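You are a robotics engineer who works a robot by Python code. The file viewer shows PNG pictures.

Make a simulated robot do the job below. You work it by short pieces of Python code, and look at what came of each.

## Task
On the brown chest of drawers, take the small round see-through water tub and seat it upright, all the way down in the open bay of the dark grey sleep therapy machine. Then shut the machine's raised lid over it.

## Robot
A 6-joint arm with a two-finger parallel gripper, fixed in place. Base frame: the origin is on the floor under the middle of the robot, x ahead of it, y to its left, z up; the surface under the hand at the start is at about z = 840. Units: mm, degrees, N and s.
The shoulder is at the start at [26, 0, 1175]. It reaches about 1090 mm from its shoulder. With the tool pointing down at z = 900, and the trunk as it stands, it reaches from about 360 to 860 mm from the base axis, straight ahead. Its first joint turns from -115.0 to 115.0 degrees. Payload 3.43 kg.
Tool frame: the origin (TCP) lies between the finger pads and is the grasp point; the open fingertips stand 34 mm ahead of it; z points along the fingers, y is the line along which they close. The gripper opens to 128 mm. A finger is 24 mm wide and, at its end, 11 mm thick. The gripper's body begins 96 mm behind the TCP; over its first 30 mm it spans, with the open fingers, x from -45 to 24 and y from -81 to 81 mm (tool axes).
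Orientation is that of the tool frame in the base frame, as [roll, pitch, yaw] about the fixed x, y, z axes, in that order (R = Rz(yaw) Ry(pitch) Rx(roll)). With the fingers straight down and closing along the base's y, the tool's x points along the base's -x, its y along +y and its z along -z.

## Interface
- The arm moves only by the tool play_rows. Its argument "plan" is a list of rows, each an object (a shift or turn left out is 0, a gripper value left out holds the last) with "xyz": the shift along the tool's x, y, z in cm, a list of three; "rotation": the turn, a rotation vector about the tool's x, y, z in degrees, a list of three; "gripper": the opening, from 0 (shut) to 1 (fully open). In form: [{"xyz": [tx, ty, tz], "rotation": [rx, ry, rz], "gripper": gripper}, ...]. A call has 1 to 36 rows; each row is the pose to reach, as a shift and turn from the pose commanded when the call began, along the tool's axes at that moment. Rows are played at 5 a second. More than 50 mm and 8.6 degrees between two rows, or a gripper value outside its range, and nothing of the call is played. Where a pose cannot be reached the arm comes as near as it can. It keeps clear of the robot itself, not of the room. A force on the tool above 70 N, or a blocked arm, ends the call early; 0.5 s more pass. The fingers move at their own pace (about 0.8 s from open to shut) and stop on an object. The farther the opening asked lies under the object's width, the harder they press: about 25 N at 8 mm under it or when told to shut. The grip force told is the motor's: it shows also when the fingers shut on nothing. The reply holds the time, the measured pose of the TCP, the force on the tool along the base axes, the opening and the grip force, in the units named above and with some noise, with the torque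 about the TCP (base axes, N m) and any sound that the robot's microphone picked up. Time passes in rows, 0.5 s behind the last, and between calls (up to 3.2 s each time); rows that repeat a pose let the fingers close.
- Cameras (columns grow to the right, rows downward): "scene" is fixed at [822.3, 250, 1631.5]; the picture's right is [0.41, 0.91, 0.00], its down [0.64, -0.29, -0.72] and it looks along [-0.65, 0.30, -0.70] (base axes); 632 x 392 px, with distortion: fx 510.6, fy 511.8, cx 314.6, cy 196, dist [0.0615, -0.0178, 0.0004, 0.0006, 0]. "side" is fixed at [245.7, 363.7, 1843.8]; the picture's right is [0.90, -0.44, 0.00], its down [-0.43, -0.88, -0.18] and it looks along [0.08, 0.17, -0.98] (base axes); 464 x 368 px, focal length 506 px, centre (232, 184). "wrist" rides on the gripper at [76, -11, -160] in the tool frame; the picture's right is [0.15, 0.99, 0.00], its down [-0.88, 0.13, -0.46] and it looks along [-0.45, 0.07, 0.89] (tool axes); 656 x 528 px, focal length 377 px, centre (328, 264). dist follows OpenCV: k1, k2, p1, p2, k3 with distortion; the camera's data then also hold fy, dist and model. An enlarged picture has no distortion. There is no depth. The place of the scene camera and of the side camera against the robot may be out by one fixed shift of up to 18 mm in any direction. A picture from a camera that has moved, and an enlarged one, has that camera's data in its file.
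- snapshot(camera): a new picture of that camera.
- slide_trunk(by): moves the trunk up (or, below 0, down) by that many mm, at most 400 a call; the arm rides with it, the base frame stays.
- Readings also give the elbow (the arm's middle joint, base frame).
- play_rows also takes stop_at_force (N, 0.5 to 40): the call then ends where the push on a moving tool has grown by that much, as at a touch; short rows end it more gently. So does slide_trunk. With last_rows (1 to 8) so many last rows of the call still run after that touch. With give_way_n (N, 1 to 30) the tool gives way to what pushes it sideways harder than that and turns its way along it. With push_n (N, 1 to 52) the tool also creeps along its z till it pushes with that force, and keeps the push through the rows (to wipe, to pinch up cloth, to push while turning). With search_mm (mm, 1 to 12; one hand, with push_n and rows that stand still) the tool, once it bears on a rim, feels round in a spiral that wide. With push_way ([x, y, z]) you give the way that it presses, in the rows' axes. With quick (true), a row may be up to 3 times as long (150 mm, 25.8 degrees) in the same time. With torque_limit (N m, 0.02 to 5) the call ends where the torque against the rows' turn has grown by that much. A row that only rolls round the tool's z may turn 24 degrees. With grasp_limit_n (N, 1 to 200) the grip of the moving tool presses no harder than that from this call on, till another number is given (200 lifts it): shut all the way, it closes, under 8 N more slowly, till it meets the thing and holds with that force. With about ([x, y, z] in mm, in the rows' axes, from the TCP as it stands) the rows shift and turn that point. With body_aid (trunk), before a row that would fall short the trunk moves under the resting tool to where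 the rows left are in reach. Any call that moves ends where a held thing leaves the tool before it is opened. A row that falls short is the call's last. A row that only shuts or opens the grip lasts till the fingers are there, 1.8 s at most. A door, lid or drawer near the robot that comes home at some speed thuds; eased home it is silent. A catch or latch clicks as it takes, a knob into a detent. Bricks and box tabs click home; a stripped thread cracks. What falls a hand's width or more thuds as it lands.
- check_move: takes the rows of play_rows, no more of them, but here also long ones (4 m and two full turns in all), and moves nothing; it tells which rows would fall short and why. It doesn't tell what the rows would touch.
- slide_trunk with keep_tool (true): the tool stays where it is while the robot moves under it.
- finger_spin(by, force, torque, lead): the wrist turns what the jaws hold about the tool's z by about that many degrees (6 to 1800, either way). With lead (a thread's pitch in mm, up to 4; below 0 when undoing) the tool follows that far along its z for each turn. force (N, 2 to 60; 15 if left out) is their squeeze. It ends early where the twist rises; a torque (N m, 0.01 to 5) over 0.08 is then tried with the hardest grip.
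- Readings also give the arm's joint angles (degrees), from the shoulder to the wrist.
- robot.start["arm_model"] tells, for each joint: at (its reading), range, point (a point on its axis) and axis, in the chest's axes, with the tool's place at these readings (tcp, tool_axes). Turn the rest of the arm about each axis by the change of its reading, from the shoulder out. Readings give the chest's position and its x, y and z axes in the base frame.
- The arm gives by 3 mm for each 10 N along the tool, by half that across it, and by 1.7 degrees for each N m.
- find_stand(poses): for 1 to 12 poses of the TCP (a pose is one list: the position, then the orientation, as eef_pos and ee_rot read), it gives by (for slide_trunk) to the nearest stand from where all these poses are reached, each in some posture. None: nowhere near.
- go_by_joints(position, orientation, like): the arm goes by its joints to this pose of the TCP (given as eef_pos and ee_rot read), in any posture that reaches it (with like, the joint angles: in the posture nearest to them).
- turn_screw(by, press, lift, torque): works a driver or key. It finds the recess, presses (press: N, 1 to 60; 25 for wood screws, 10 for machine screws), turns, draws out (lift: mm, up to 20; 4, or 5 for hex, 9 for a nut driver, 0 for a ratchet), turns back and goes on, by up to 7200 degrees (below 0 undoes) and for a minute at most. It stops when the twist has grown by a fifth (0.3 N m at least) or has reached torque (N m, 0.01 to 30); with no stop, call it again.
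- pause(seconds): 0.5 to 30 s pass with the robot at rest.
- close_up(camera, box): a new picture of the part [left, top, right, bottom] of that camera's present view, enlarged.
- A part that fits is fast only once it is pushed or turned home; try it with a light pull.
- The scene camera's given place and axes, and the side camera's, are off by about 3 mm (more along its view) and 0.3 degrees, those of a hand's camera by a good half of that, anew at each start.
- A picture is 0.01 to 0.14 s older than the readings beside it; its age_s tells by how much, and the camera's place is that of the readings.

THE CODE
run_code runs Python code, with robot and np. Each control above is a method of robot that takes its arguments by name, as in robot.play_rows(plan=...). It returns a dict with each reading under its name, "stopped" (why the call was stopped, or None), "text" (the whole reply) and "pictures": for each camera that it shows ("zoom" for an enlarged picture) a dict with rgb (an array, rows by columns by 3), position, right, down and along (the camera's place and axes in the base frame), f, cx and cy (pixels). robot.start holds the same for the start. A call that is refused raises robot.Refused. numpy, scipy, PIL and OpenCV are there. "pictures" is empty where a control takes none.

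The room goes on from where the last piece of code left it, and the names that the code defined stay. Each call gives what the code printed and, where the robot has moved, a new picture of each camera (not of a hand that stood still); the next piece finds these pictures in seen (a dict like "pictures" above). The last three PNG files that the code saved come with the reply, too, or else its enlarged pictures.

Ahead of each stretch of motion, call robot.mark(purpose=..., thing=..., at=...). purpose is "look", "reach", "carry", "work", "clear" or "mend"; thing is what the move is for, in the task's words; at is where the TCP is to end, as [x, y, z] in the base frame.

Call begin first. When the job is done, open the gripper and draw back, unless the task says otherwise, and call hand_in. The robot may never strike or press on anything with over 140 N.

Request:
begin()

```text
The code runs in /workdir/runs/start0.
time_s: 0.0
eef_pos: [248.5, 398.9, 1229.8]
ee_rot: [180.0, 0.0, -179.9]
force: [0.2, 0.6, 0.7]
moment: [-0.03, -0.02, 0.01]
gripper_width: 128.0
gripper_force: 0.1
joint angles: [-60.9, 1.3, 0.0, 109.9, 0.0, 68.8, 60.8]
elbow: [52.1, 44.7, 1590.4]
trunk travel left (down, up): [-690.0, 100.0]
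chest position: [27.3, -0.8, 1175.2]
chest axes: [[1.0, 0.0004, 0.0], [-0.0004, 1.0, -0.0001], [0.0, 0.0001, 1.0]]
at 0 s; pictures: scene, wrist, side
```

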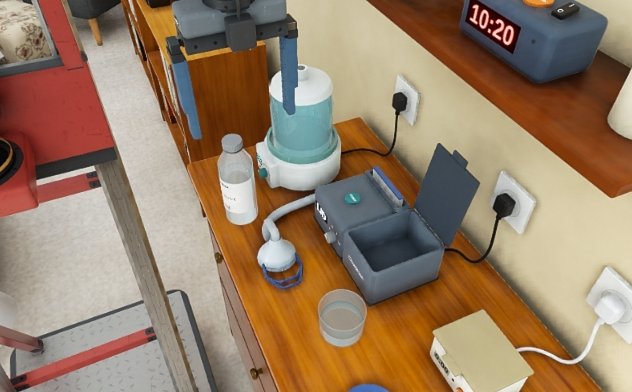

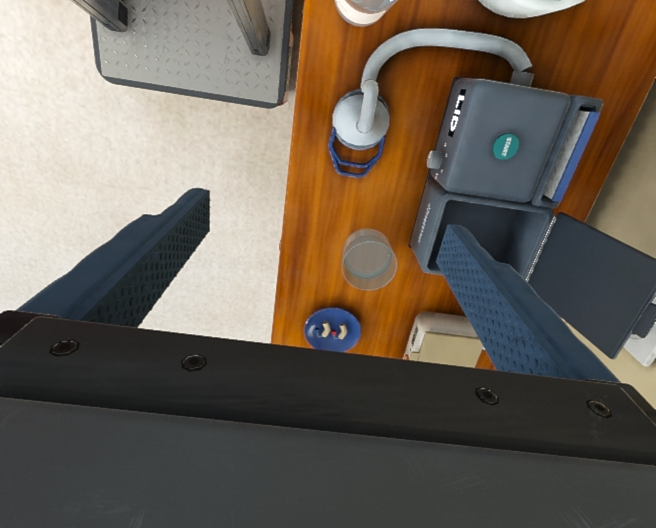

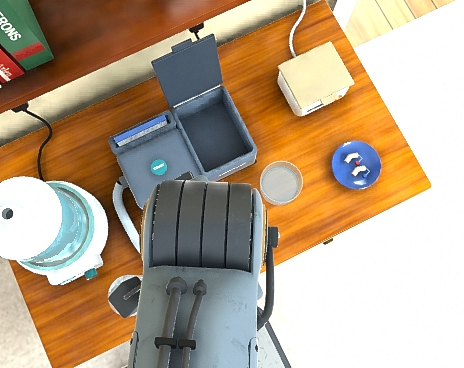

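```python
from PIL import Image
import cv2, json
S=robot.start
print({k:v for k,v in S.items() if k not in('pictures',)})
for c,p in S['pictures'].items():
    print(c,{k:v for k,v in p.items() if k!='rgb'})
z1=robot.close_up(camera='scene',box=[300,130,500,360])
z2=robot.close_up(camera='side',box=[135,20,325,215])
z3=robot.close_up(camera='wrist',box=[320,160,656,380])
for i,z in enumerate([z1,z2,z3]):
    p=z['pictures']['zoom']; print(p['rgb'].shape,{k:v for k,v in p.items() if k!='rgb'})
    Image.fromarray(p['rgb']).save(f'z{i}.png')
```

```text
{'stopped': None, 'text': 'time_s: 0.0\neef_pos: [248.5, 398.9, 1229.8]\nee_rot: [180.0, 0.0, -179.9]\nforce: [0.2, 0.6, 0.7]\nmoment: [-0.03, -0.02, 0.01]\ngripper_width: 128.0\ngripper_force: 0.1\njoint angles: [-60.9, 1.3, 0.0, 109.9, 0.0, 68.8, 60.8]\nelbow: [52.1, 44.7, 1590.4]\ntrunk travel left (down, up): [-690.0, 100.0]\nchest position: [27.3, -0.8, 1175.2]\nchest axes: [[1.0, 0.0004, 0.0], [-0.0004, 1.0, -0.0001], [0.0, 0.0001, 1.0]]', 'time_s': 0.0, 'eef_pos': [248.5, 398.9, 1229.8], 'ee_rot': [180.0, 0.0, -179.9], 'force': [0.2, 0.6, 0.7], 'moment': [-0.03, -0.02, 0.01], 'gripper_width': 128.0, 'gripper_force': 0.1, 'joint angles': [-60.9, 1.3, 0.0, 109.9, 0.0, 68.8, 60.8], 'elbow': [52.1, 44.7, 1590.4], 'trunk travel left (down, up)': [-690.0, 100.0], 'chest position': [27.3, -0.8, 1175.2], 'chest axes': [[1.0, 0.0004, 0.0], [-0.0004, 1.0, -0.0001], [0.0, 0.0001, 1.0]], 'arm_model': {'at': [-60.87, 1.26, 0.0, 109.91, 0.0, 68.82, 60.85], 'range': [[-112.0, 112.0], [-18.0, 155.0], [0.0, 0.0], [2.0, 147.0], [-164.0, 164.0], [-115.0, 115.0], [-172.0, 172.0]], 'point': [[0.0, -0.1, -99.9], [0.0, -0.1, 0.1], [1.4, 2.3, 126.1], [24.5, 43.8, 419.1], [92.7, 166.2, 408.8], [222.4, 398.9, 305.7], [222.4, 398.9, 235.7]],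 'axis': [[0.0, 0.0001, -1.0], [-0.8735, 0.4868, 0.0001], [0.0, 0.0, 0.0], [-0.8735, 0.4868, 0.0001], [0.4539, 0.8146, -0.3612], [-0.8735, 0.4868, 0.0], [0.0, 0.0001, -1.0]], 'slides': [False, False, False, False, False, False, False], 'tcp': [222.4, 398.9, 54.7], 'tool_axes': [[-1.0, -0.0004, 0.0], [-0.0004, 1.0, 0.0001], [0.0, 0.0001, -1.0]]}}
scene {'position': array([ 822.3,  250. , 1631.5]), 'right': array([0.4138, 0.9104, 0.    ]), 'down': array([ 0.6351, -0.2886, -0.7165]), 'along': array([-0.6523,  0.2964, -0.6976]), 'f': 510.6, 'cx': 314.6, 'cy': 196.0, 'fy': 511.8, 'dist': array([ 0.0615, -0.0178,  0.0004,  0.0006,  0.    ]), 'model': 'radial', 'age_s': 0.035}
wrist {'position': array([ 172.3,  388.3, 1388.2]), 'right': array([-1.477e-01,  9.890e-01,  3.000e-04]), 'down': array([0.8808, 0.1315, 0.4548]), 'along': array([ 0.4498,  0.0674, -0.8906]), 'f': 377.3, 'cx': 328.0, 'cy': 264.0, 'age_s': 0.023}
side {'position': array([ 245.7,  363.7, 1843.8]), 'right': array([ 0.8973, -0.4414,  0.    ]), 'down': array([-0.4338, -0.8818, -0.1849]), 'along': array([ 0.0816,  0.1659, -0.9828]), 'f': 505.5, 'cx': 232.0, 'cy': 184.0, 'age_s': 0.037}
(389, 632, 3) {'position': array([ 822.3,  250. , 1631.5]), 'right': array([0.4138, 0.9104, 0.    ]), 'down': array([ 0.6351, -0.2886, -0.7165]), 'along': array([-0.6523,  0.2964, -0.6976]), 'f': 870.8, 'cx': 171.7, 'cy': 112.1, 'age_s': 0.035}
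(368, 464, 3) {'position': array([ 245.7,  363.7, 1843.8]), 'right': array([ 0.8973, -0.4414,  0.    ]), 'down': array([-0.4338, -0.8818, -0.1849]), 'along': array([ 0.0816,  0.1659, -0.9828]), 'f': 954.0, 'cx': 235.8, 'cy': 309.5, 'age_s': 0.037}
(528, 656, 3) {'position': array([ 172.3,  388.3, 1388.2]), 'right': array([-1.477e-01,  9.890e-01,  3.000e-04]), 'down': array([0.8808, 0.1315, 0.4548]), 'along': array([ 0.4498,  0.0674, -0.8906]), 'f': 736.6, 'cx': 15.6, 'cy': 252.3, 'age_s': 0.023}
at 0 s; pictures: z0.png, z1.png, z2.png
```

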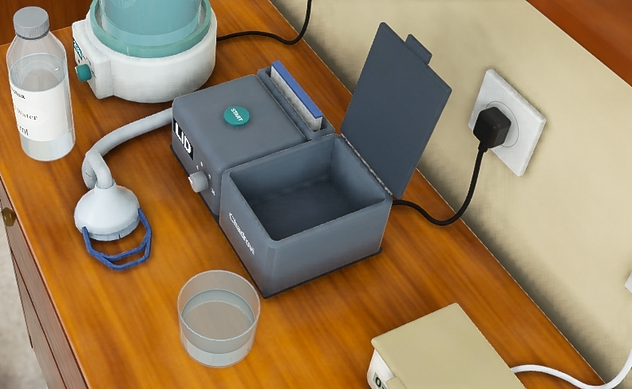

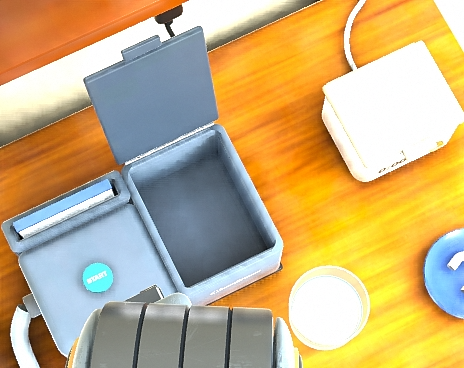

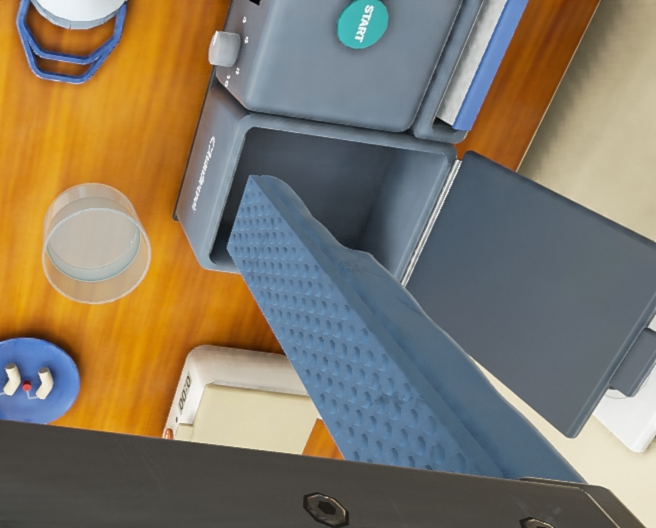

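```python
def zoom(cam,box,name,scale=1.5):
    z=robot.close_up(camera=cam,box=box); p=z['pictures']['zoom']
    im=Image.fromarray(p['rgb'])
    if scale!=1:
        im=im.resize((int(im.width*scale),int(im.height*scale)),Image.LANCZOS)
        p=dict(p); p['f']*=scale; p['cx']=(p['cx'])*scale; p['cy']=(p['cy'])*scale; p['rgb']=np.array(im)
    im.save(name+'.png'); print(name,im.size,p['f'],p['cx'],p['cy'])
    return p
A=zoom('scene',[325,195,475,310],'a',2)
B=zoom('side',[160,75,275,190],'b',2)
C=zoom('wrist',[400,180,580,300],'c',1.5)
```

```text
a (1264, 778) 3477.2 53.8 6.8
b (928, 736) 3235.4 556.8 697.6
c (984, 792) 2062.5 -393.59999999999997 527.25
at 0 s; pictures: a.png, b.png, c.png
```

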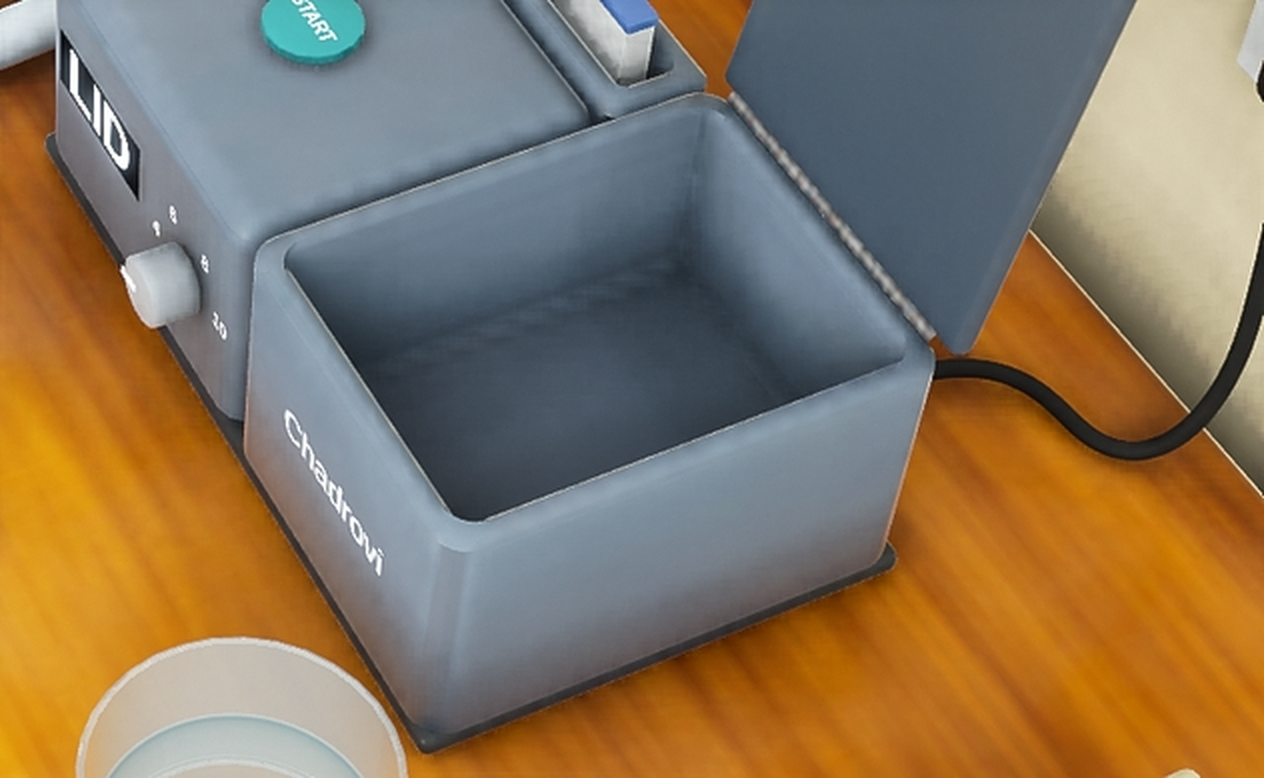

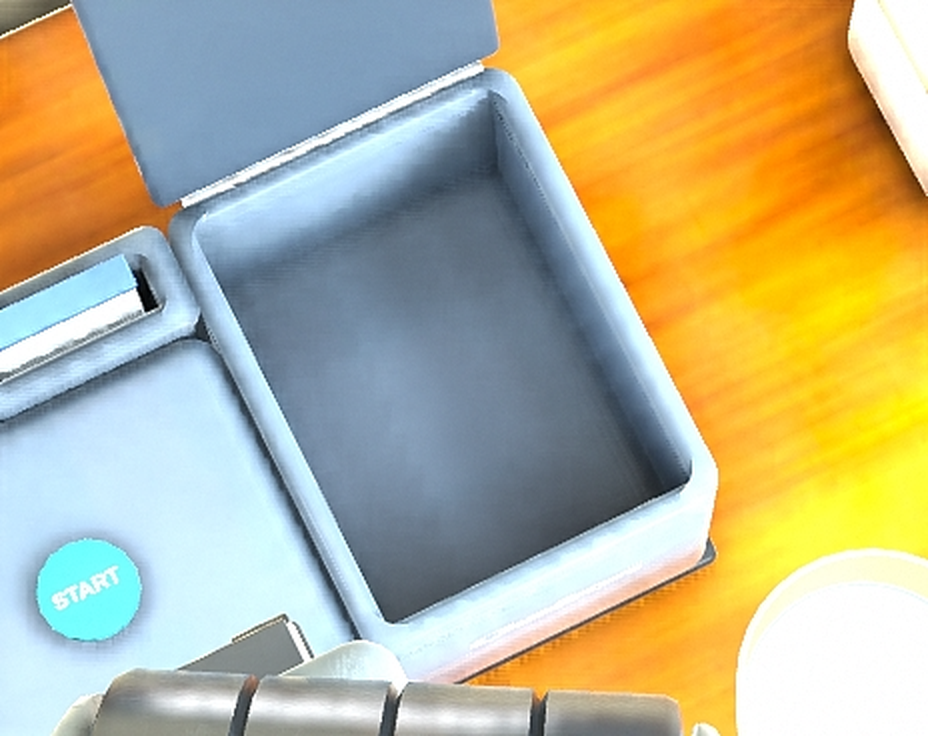

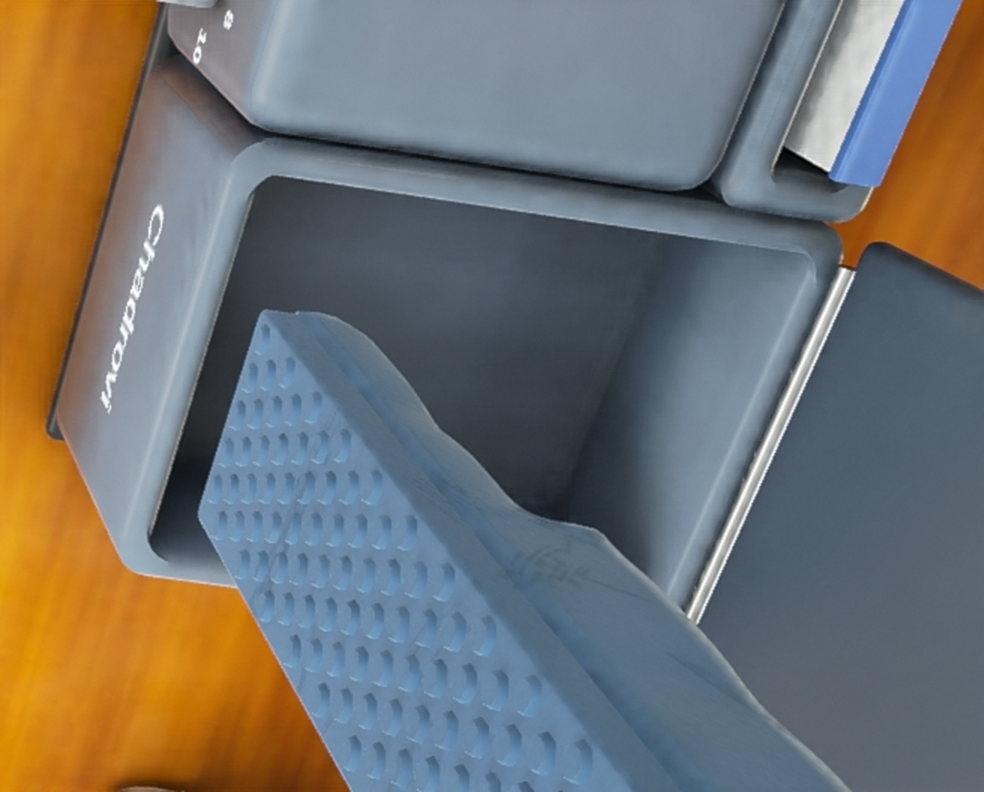

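```python
A2=zoom('scene',[295,280,390,355],'a2',2)
B2=zoom('side',[243,150,320,215],'b2',2)
C2=zoom('wrist',[315,215,425,303],'c2',1.5)
```

```text
a2 (1264, 778) 5361.8 340.2 -877.2
b2 (928, 736) 5724.2 -96.4 385.0
c2 (984, 792) 3375.1499999999996 116.25 440.70000000000005
at 0 s; pictures: a2.png, b2.png, c2.png
```

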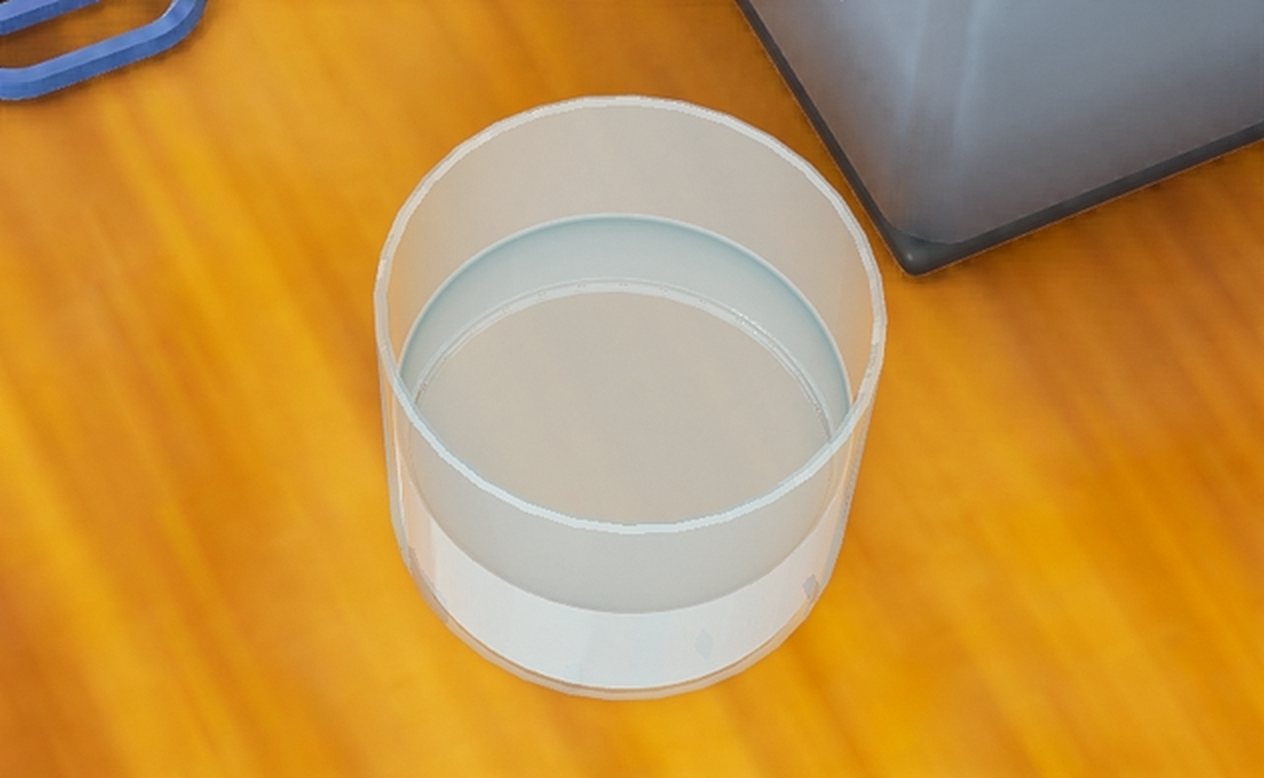

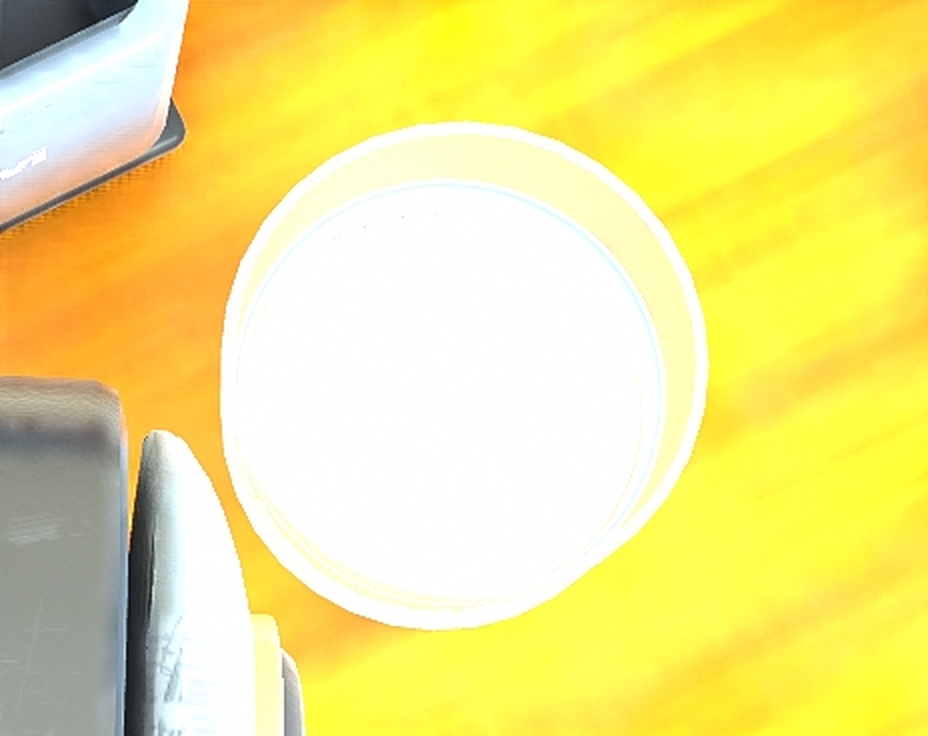

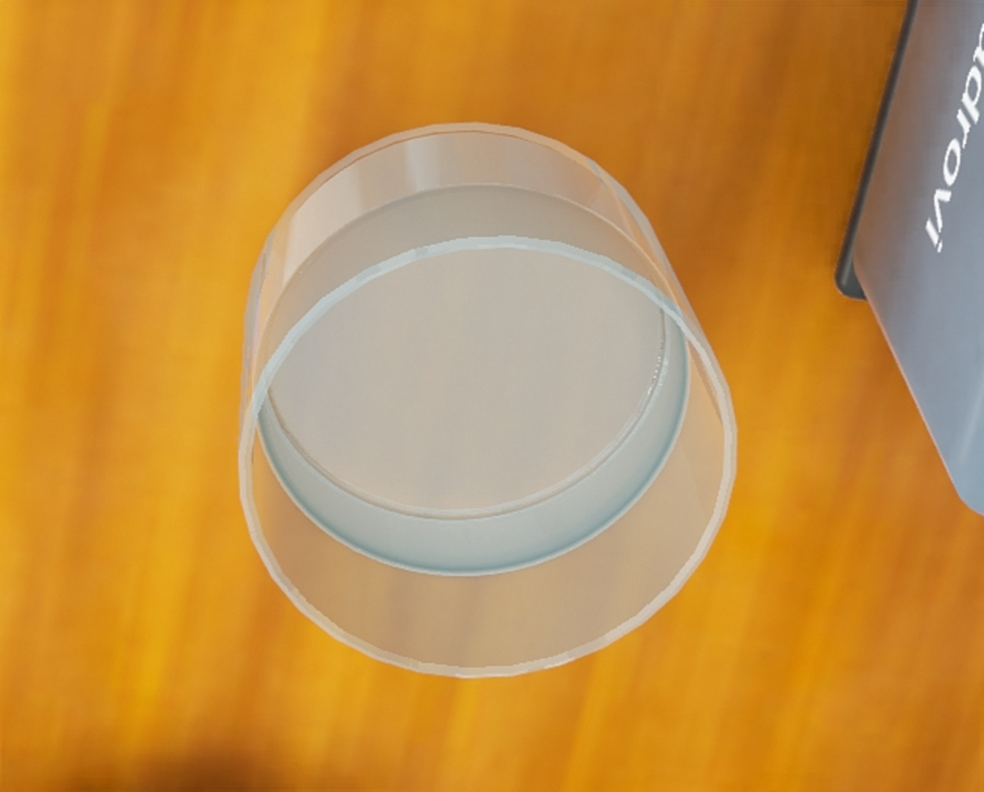

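```python
A3=zoom('scene',[390,135,510,260],'a3',2)
B3=zoom('side',[135,20,245,120],'b3',2)
C3=zoom('wrist',[500,200,656,370],'c3',1.5)
```

```text
a3 (1264, 778) 3195.8 -209.6 380.0
b3 (928, 736) 3720.8 773.2 1207.0
c3 (984, 792) 1757.6999999999998 -544.05 298.20000000000005
at 0 s; pictures: a3.png, b3.png, c3.png
```

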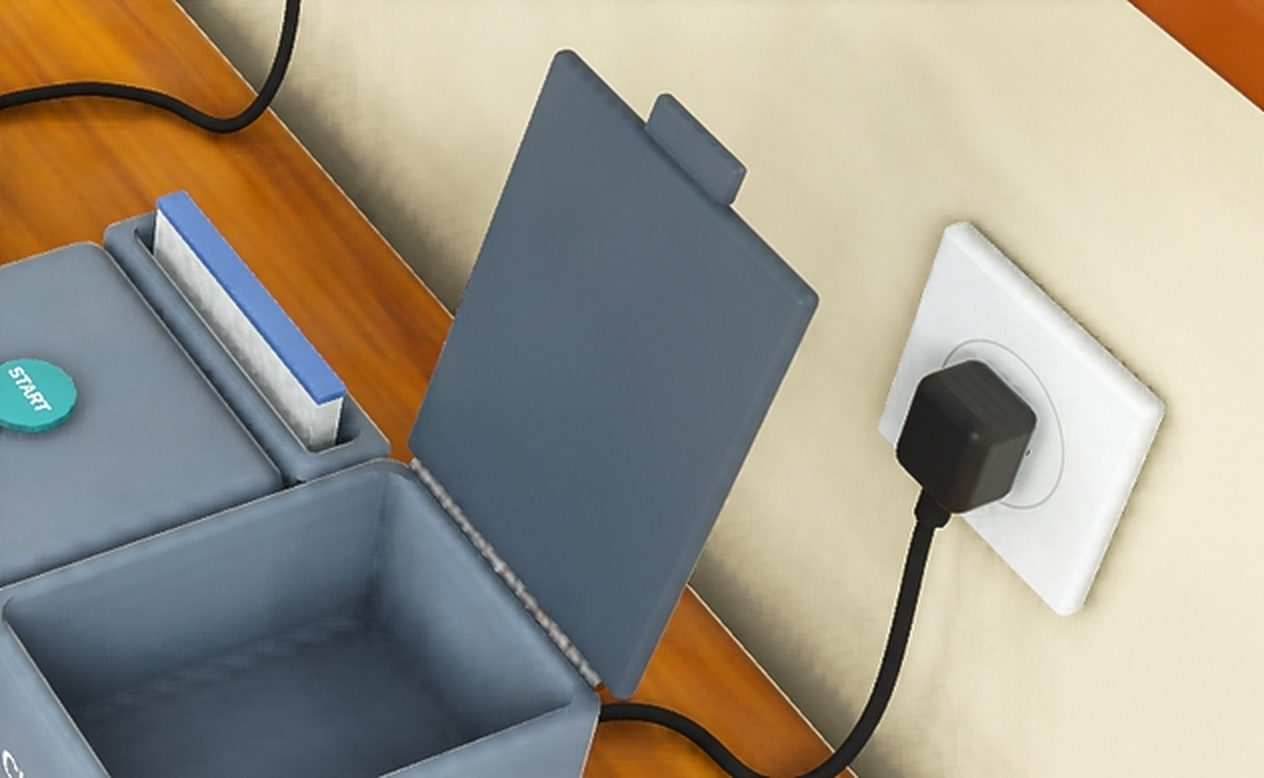

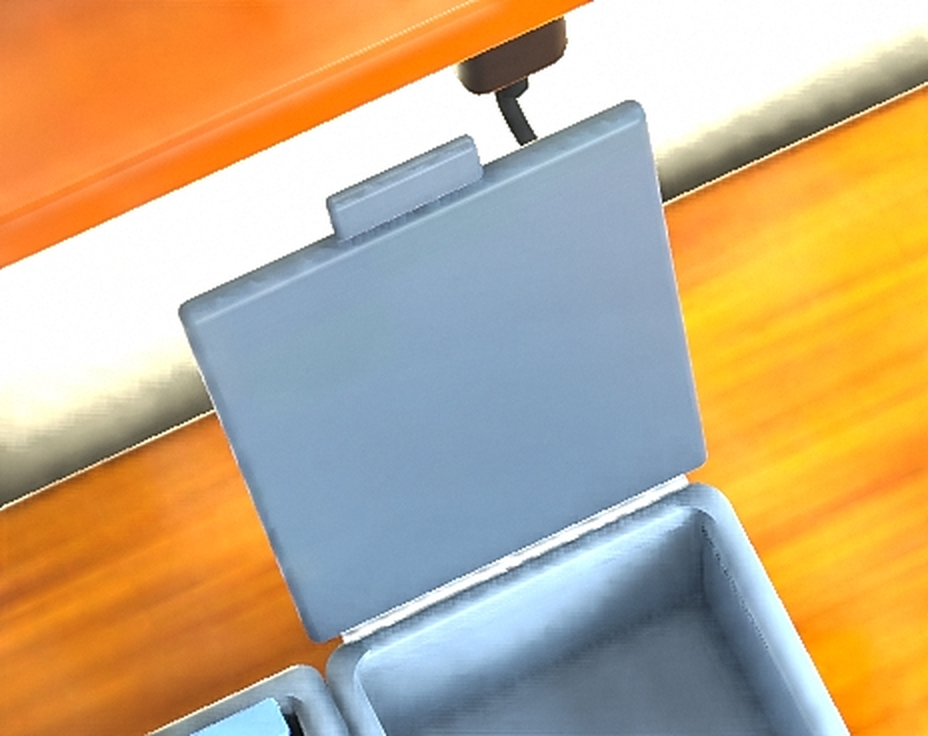

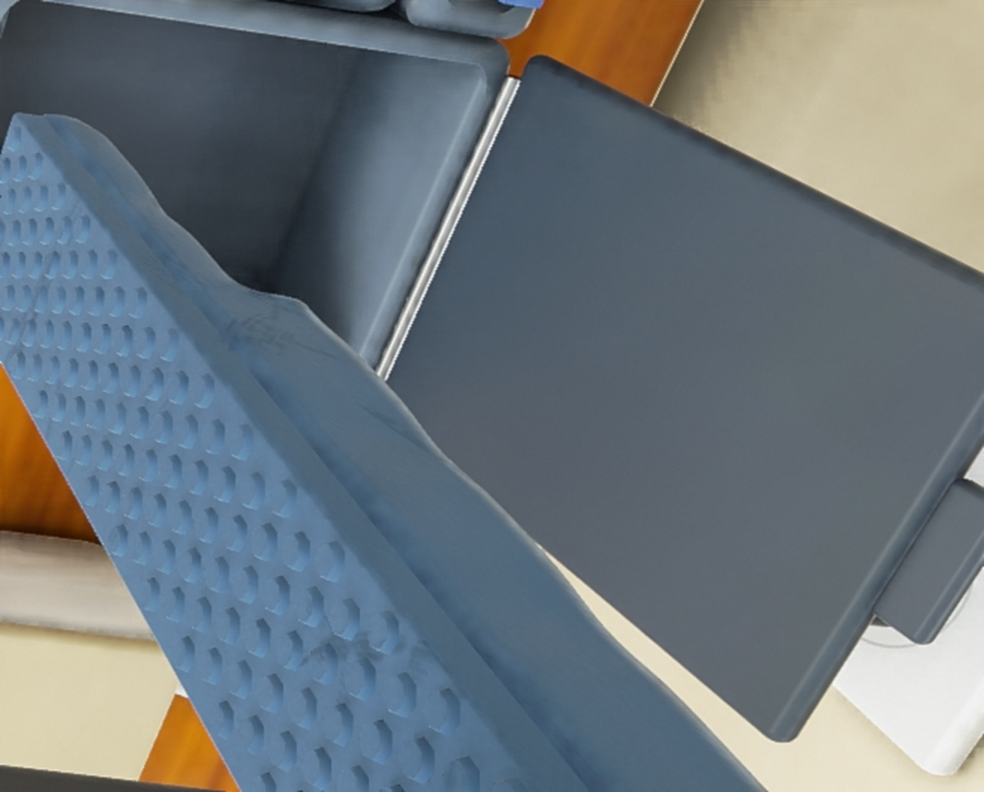

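```python
from scipy.optimize import least_squares
from scipy.spatial.transform import Rotation as Rot
np.set_printoptions(precision=1,suppress=True,linewidth=150)
def proj(p,X,sh=np.zeros(3)):
    d=np.asarray(X,float)-(p['position']+sh)
    z=d@p['along']
    return np.stack([p['cx']+p['f']*(d@p['right'])/z,p['cy']+p.get('fy',p['f'])*(d@p['down'])/z],-1)
def ray(p,uv):
    d=p['along']+p['right']*(uv[0]-p['cx'])/p['f']+p['down']*(uv[1]-p['cy'])/p.get('fy',p['f'])
    return d/np.linalg.norm(d)
def onz(p,uv,z,sh=np.zeros(3)):
    d=ray(p,uv);o=p['position']+sh
    return o+d*(z-o[2])/d[2]
for p in (A,A2,A3): p['cam']='scene'
for p in (B,B2,B3): p['cam']='side'
for p in (C,C2,C3): p['cam']='wrist'
obs={'base':[(A2,(915,272)),(B2,(183,140)),(C2,(839,293))],
'FL':[(A,(284,252)),(B,(385,627)),(C,(258,175))],
'FR':[(A,(463,525)),(B,(696,482)),(C,(145,555))],
'BL':[(A,(705,103)),(B,(192,218)),(C,(820,255))],
'BR':[(A,(908,358)),(B,(500,85))],
'hL':[(A3,(414,461)),(B3,(343,637)),(C3,(514,78))],
'hR':[(A3,(598,685)),(B3,(687,479))],
'lidL':[(A3,(563,50)),(B3,(180,308))],
'lidR':[(A3,(816,298)),(B3,(638,103)),(C3,(785,740))],
'tabL':[(A3,(664,95)),(B3,(329,199))],
'tabR':[(A3,(745,170)),(B3,(470,138)),(C3,(927,642))]}
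names=list(obs)
def res(x):
    sh={'scene':x[0:3]+x[3:6],'side':x[0:3]+x[6:9],'wrist':np.zeros(3)}
    r=[]
    for i,n in enumerate(names):
        X=x[9+3*i:12+3*i]
        for p,uv in obs[n]:
            dist=np.linalg.norm(X-p['position'])
            r+=list((proj(p,X,sh[p['cam']])-uv)*dist/p['f'])
    r+=list(x[3:9]/5)+list(x[:3]/15)
    return np.array(r)
x0=np.r_[np.zeros(9),np.tile([330,600,900.],len(names))]
s=least_squares(res,x0);x=s.x
SH={'scene':x[0:3]+x[3:6],'side':x[0:3]+x[6:9],'wrist':np.zeros(3)}
print(SH,np.abs(s.fun).max())
P={n:x[9+3*i:12+3*i] for i,n in enumerate(names)}
for n in P: print(n,P[n])
# tub rim
rimA=[(620,95),(375,300),(886,320),(635,533),(470,140),(800,158),(440,462),(820,468)]
rimC=[(490,236),(238,465),(737,440),(480,678),(320,303),(660,292),(310,618),(670,605)]
rimB=[(462,121),(708,365),(300,180),(635,190),(670,495)]
botA=[(620,699),(480,655),(760,655)]
botC=[(470,122),(350,155),(580,153)]
botB=[(440,630),(300,580),(228,460)]
def rt(v):
    r=[]
    for p,L in((A2,rimA),(C2,rimC),(B2,rimB)):
        for uv in L: r.append(np.linalg.norm(onz(p,uv,v[2],SH[p['cam']])[:2]-v[:2])-v[3])
    for p,L in((A2,botA),(C2,botC),(B2,botB)):
        for uv in L: r.append(np.linalg.norm(onz(p,uv,v[4],SH[p['cam']])[:2]-v[:2])-v[5])
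    return r
t=least_squares(rt,[410,480,890,40,840,38]);print('tub',t.x,np.array(t.fun))
```

```text
{'scene': array([ 4. , -3.9, -4.5]), 'side': array([ 4. ,  0.4, -8. ]), 'wrist': array([0., 0., 0.])} 1.750507297256464
base [395.8 548.9 851. ]
FL [290.2 556.  935.7]
FR [388.5 555.6 935.6]
BL [290.3 689.  936.3]
BR [390.  686.9 936.5]
hL [291.4 695.5 937.8]
hR [388.  695.  937.8]
lidL [ 284.5  725.6 1080.2]
lidR [ 394.7  725.8 1079.7]
tabL [ 323.   728.8 1091.8]
tabR [ 356.7  729.1 1091.6]
tub [412.5 484.5 903.7  40.4 849.2  37.4] [ 0.   0.1 -0.3 -0.1 -0.1 -0.5  1.  -0.2 -0.1 -0.5  0.4 -0.1 -0.6 -0.1 -0.7  1.  -0.   0.1  0.   0.4  0.4 -0.   0.3 -0.8  0.4 -0.3  0.4  0.3  0.1
 -0.4]
at 0 s; pictures: none, as the robot has not moved
```

```python
A4=zoom('scene',[0,0,632,392],'a4',2)
B4=zoom('side',[0,0,464,368],'b4',2)
A5=zoom('scene',[130,0,350,150],'a5',2)
for p,c in((A4,'scene'),(B4,'side'),(A5,'scene')): p['cam']=c
for z in (850,860,870,880):
    print(z,onz(A,(685,260),z,SH['scene']),onz(B,(497,170),z,SH['side']),onz(C,(560,505),z))
```

```text
a4 (1264, 778) 1025.6 629.8 389.4
b4 (928, 736) 1011.0 464.0 368.0
a5 (1264, 778) 2680.8 1020.0 1017.8
850 [276.  702.7 850. ] [390.2 693.  850. ] [395.9 702.8 850. ]
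860 [283.1 696.8 860. ] [388.8 689.7 860. ] [391.8 697.  860. ]
870 [290.2 691.  870. ] [387.4 686.3 870. ] [387.6 691.1 870. ]
880 [297.3 685.1 880. ] [385.9 683.  880. ] [383.4 685.3 880. ]
at 0 s; pictures: a4.png, b4.png, a5.png
```

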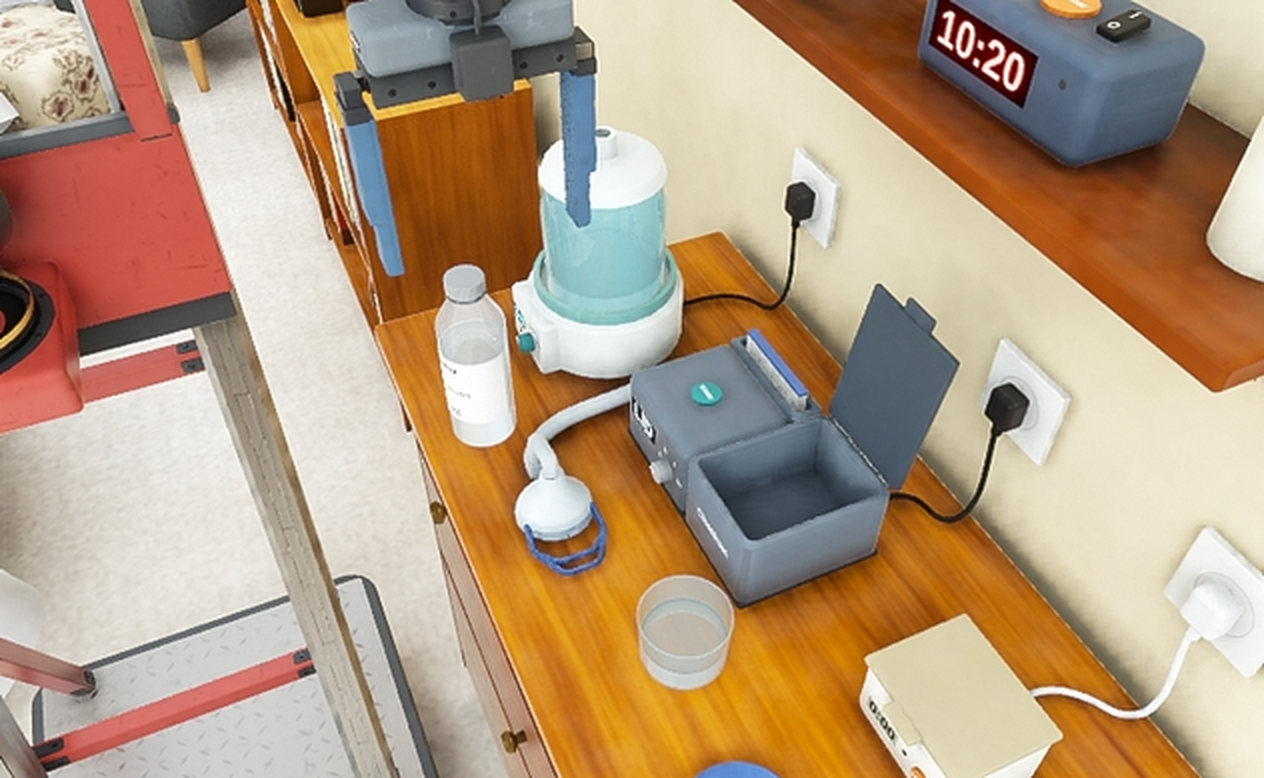

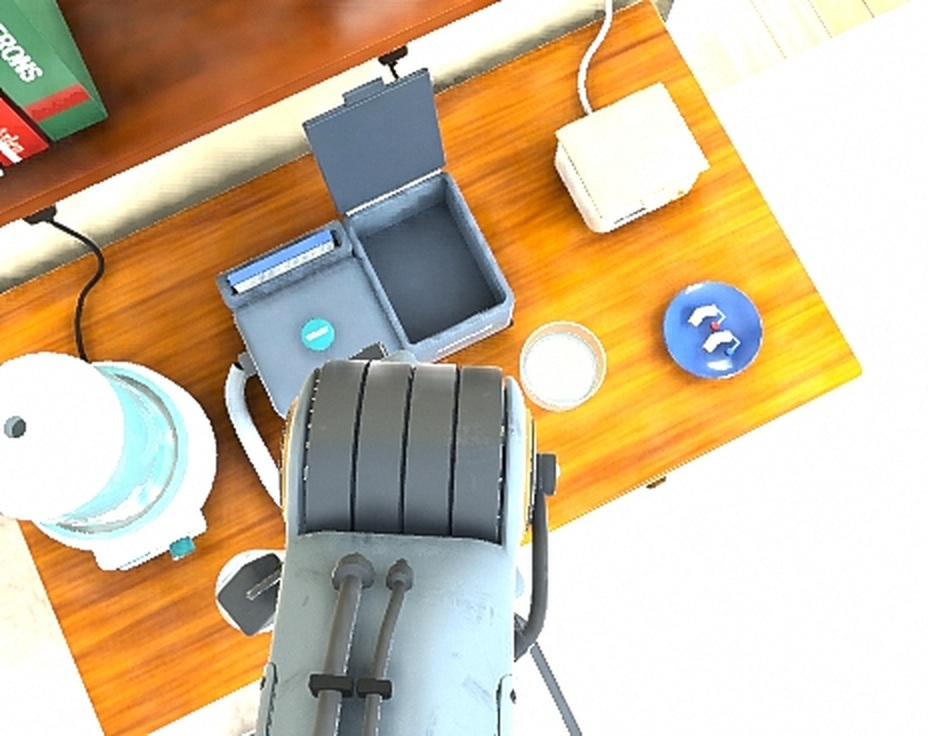

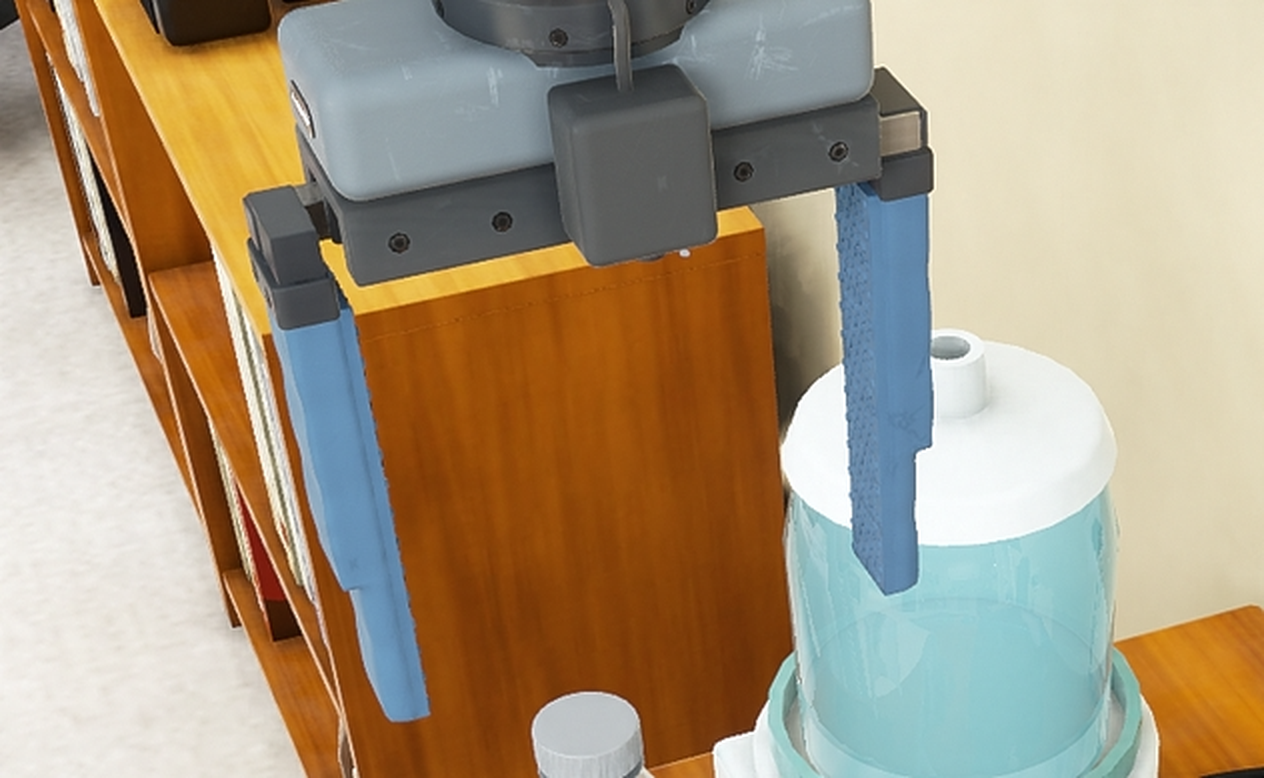

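```python
T0=np.array(S['eef_pos'])
known=[(A5,(885,594),T0+[12,64,-34]),(A5,(852,545),T0+[-12,64,-34]),(A5,(918,585),T0+[12,75,-34]),(A5,(430,714),T0+[12,-64,-34]),(A5,(390,721),T0+[12,-75,-34])]
for p,uv,X in known: print(uv,proj(p,X),proj(p,X,SH['scene']))
def res2(x):
    r=list(res(x))
    for p,uv,X in known:
        r+=list((proj(p,X,x[0:3]+x[3:6])-uv)*730/p['f']/3)
    return np.array(r)
s=least_squares(res2,x0);x=s.x
SH={'scene':x[0:3]+x[3:6],'side':x[0:3]+x[6:9],'wrist':np.zeros(3)}
print(SH,np.abs(s.fun).max())
P={n:x[9+3*i:12+3*i] for i,n in enumerate(names)}
for n in P: print(n,P[n])
t=least_squares(rt,[410,480,890,40,840,38]);print('tub',t.x)
def xline(L):
    M=[];b=[]
    for p,uv in L:
        d=ray(p,uv);o=p['position']+SH[p['cam']]
        n=np.array([d[2],-d[1]]);n/=np.linalg.norm(n);M.append(n);b.append(n@o[1:])
    return np.linalg.lstsq(np.array(M),np.array(b),rcond=None)[:2]
sh=xline([(A4,(733,0)),(A4,(1215,390)),(B4,(0,226)),(B4,(500,0))]);print('shelf lower front',sh)
print([onz(p,uv,sh[0][1],SH[p['cam']]) for p,uv in [(A4,(733,0)),(A4,(1215,390)),(B4,(0,226)),(B4,(500,0))]])
print('back edge',onz(A4,(722,232),848,SH['scene']),onz(A4,(1150,715),848,SH['scene']),onz(B4,(0,293),848,SH['side']))
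print('front edge',onz(A4,(378,325),848,SH['scene']),onz(B4,(860,372),848,SH['side']))
def onx(p,uv,xv):
    d=ray(p,uv);o=p['position']+SH[p['cam']];return o+d*(xv-o[0])/d[0]
for uv in [(885,594),(918,585),(916,452),(932,446),(929,195),(933,150),(927,110),(430,714),(390,721),(351,590),(340,588),(281,328),(270,240)]:
    print(uv,onx(A5,uv,T0[0]+12)-T0)
for uv in [(358,285),(880,178),(345,200),(873,95)]: print(uv,onx(A5,uv,T0[0]+24)-T0)
```

```text
(885, 594) [878.7 630.2] [885.9 605.4]
(852, 545) [846.2 583.7] [853.2 559.5]
(918, 585) [915.8 620.3] [922.9 595.7]
(430, 714) [421.9 751.4] [429.8 725.1]
(390, 721) [380.3 762.4] [388.3 736.1]
{'scene': array([10.5, -5.1, -2.7]), 'side': array([ 5. ,  0.4, -4.2]), 'wrist': array([0., 0., 0.])} 1.751889606352815
base [398.2 550.7 845.3]
FL [291.5 557.9 930.7]
FR [390.9 557.4 930.7]
BL [291.6 692.3 931.4]
BR [392.3 690.  931.6]
hL [292.7 698.8 932.9]
hR [390.3 698.2 932.9]
lidL [ 285.8  729.1 1076.7]
lidR [ 397.1  729.3 1076.4]
tabL [ 324.7  732.3 1088.4]
tabR [ 358.6  732.6 1088.4]
tub [415.  485.6 898.5  40.8 843.4  37.7]
shelf lower front (array([ 651.7, 1280.8]), array([0.]))
[array([ 136.2,  651.8, 1280.8]), array([ 625.5,  651.6, 1280.8]), array([  93.4,  651.7, 1280.8]), array([ 416.4,  651.7, 1280.8])]
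back edge [-114.   806.3  848. ] [629.6 807.5 848. ] [-54.3 808.1 848. ]
front edge [-116.9  353.8  848. ] [685.6 353.6 848. ]
(885, 594) [ 12.   65.1 -33.3]
(918, 585) [ 12.   75.  -33.2]
(916, 452) [12.  75.7  9.3]
(932, 446) [12.  80.3  9.9]
(929, 195) [12.  81.3 81.6]
(933, 150) [12.  82.6 93.1]
(927, 110) [ 12.   81.3 103.7]
(430, 714) [ 12.  -63.6 -33.7]
(390, 721) [ 12.  -74.1 -32.6]
(351, 590) [ 12.  -77.    9.4]
(340, 588) [ 12.  -79.6  10.8]
(281, 328) [ 12.  -80.3  83.1]
(270, 240) [ 12.  -78.6 104.7]
(358, 285) [ 24.  -63.2  96.1]
(880, 178) [24.  63.8 95.3]
(345, 200) [ 24.  -62.5 116.5]
(873, 95) [ 24.   62.8 116.2]
at 0 s; pictures: none, as the robot has not moved
```

```python
R0=Rot.from_euler('xyz',[180,0,180],degrees=True)
cmd={'p':np.array(S['eef_pos']),'R':Rot.from_euler('xyz',S['ee_rot'],degrees=True),'g':1.0}
def ease(n):
    u=np.arange(1,n+1)/n; return (1-np.cos(np.pi*u))/2
def rows_of(poses):
    out=[]
    for p,R,g in poses:
        r={'xyz':[float(v) for v in cmd['R'].inv().apply(np.asarray(p,float)-cmd['p'])/10],'rotation':[float(v) for v in (cmd['R'].inv()*R).as_rotvec(degrees=True)]}
        if g is not None: r['gripper']=float(g)
        out.append(r)
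    return out
def line(p,R=None,g=None,n=10):
    R=cmd['R'] if R is None else R
    rv=(cmd['R'].inv()*R).as_rotvec()
    return [(cmd['p']+(np.asarray(p,float)-cmd['p'])*s,cmd['R']*Rot.from_rotvec(rv*s),None if g is None else cmd['g']+(g-cmd['g'])*s) for s in ease(n)]
def play(poses,**kw):
    global last
    r=robot.play_rows(plan=rows_of(poses),**kw); last=r
    print(r['text'])
    if r['stopped']:
        cmd['p']=np.array(r['eef_pos']);cmd['R']=Rot.from_euler('xyz',r['ee_rot'],degrees=True)
    else:
        cmd['p']=np.array(poses[-1][0],float);cmd['R']=poses[-1][1]
    for _,_,g in poses:
        if g is not None: cmd['g']=g
    return r
pl=line([415,485,962],R0,0.8,n=13)
ck=robot.check_move(plan=rows_of(pl));print(ck['text'])
robot.mark(purpose='reach',thing='water tub',at=[415,485,962])
r=play(pl)
```

```text
every row is in reach
time_s: 3.1
eef_pos: [415.1, 485.2, 962.2]
ee_rot: [-179.9, 0.0, -179.8]
force: [-0.7, -0.2, -0.6]
moment: [0.02, -0.03, 0.0]
gripper_width: 104.3
gripper_force: 0.0
joint angles: [-51.3, 38.6, 0.0, 95.9, -0.1, 45.7, 51.2]
elbow: [209.5, 226.8, 1478.7]
joints allow a turn about the tool's z of: [120.0, -220.0]
trunk travel left (down, up): [-690.0, 100.0]
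chest position: [27.4, -0.7, 1175.2]
chest axes: [[1.0, 0.0, 0.0], [0.0, 1.0, -0.0001], [0.0, 0.0001, 1.0]]
at 3 s; pictures: scene, wrist, side
```

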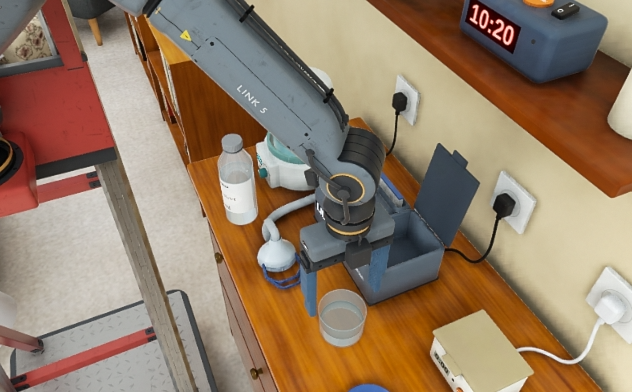

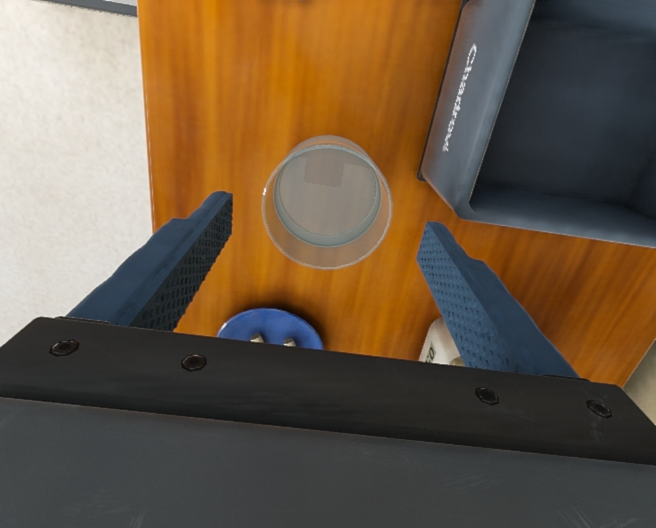

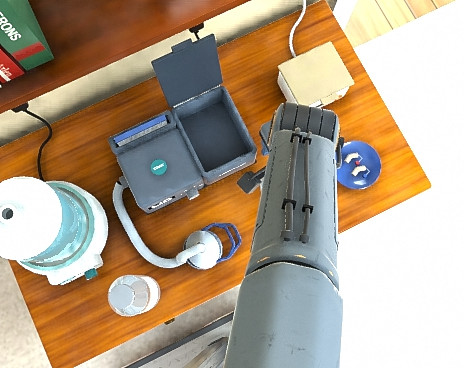

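```python
def circ(c,r,n=48):
    a=np.linspace(0,2*np.pi,n,endpoint=False);return np.c_[c[0]+r*np.cos(a),c[1]+r*np.sin(a),np.full(n,c[2])]
def over(p,pts,name,cam):
    im=p['rgb'].copy()
    for uv in proj(p,np.array(pts),SH[cam]):
        if np.all(np.abs(uv)<5000): cv2.circle(im,(int(round(uv[0])),int(round(uv[1]))),2,(255,0,0),-1)
    Image.fromarray(im).save(name+'.png')
tb=t.x
T1=np.array(last['eef_pos']);w=last['gripper_width']/2
tips=[T1+[a,b,-34] for a in(-12,12) for b in(-w-11,-w,w,w+11)]
pts=np.vstack([circ(tb[:3],tb[3]),circ([tb[0],tb[1],tb[4]],tb[5]),list(P.values()),tips])
C6=zoom('wrist',[200,100,460,309],'c6',1.5);C6['cam']='wrist';over(C6,pts,'c6','wrist')
C7=zoom('wrist',[346,0,656,250],'c7',1.5);C7['cam']='wrist'
e=[P['FL']+(P['FR']-P['FL'])*u for u in np.linspace(0,1,12)]+[P['FR']+(P['BR']-P['FR'])*u for u in np.linspace(0,1,12)]
over(C7,np.vstack([pts,e]),'c7','wrist')
A6=zoom('scene',[250,100,450,355],'a6',2);A6['cam']='scene';over(A6,np.vstack([pts,[T1+[0,0,251]]]),'a6','scene')
```

```text
c6 (984, 792) 1428.0 484.5 621.1500000000001
c7 (984, 792) 1195.35 -55.050000000000004 836.4000000000001
a6 (1264, 778) 1570.6 524.0 293.8
at 3 s; pictures: c6.png, c7.png, a6.png
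```

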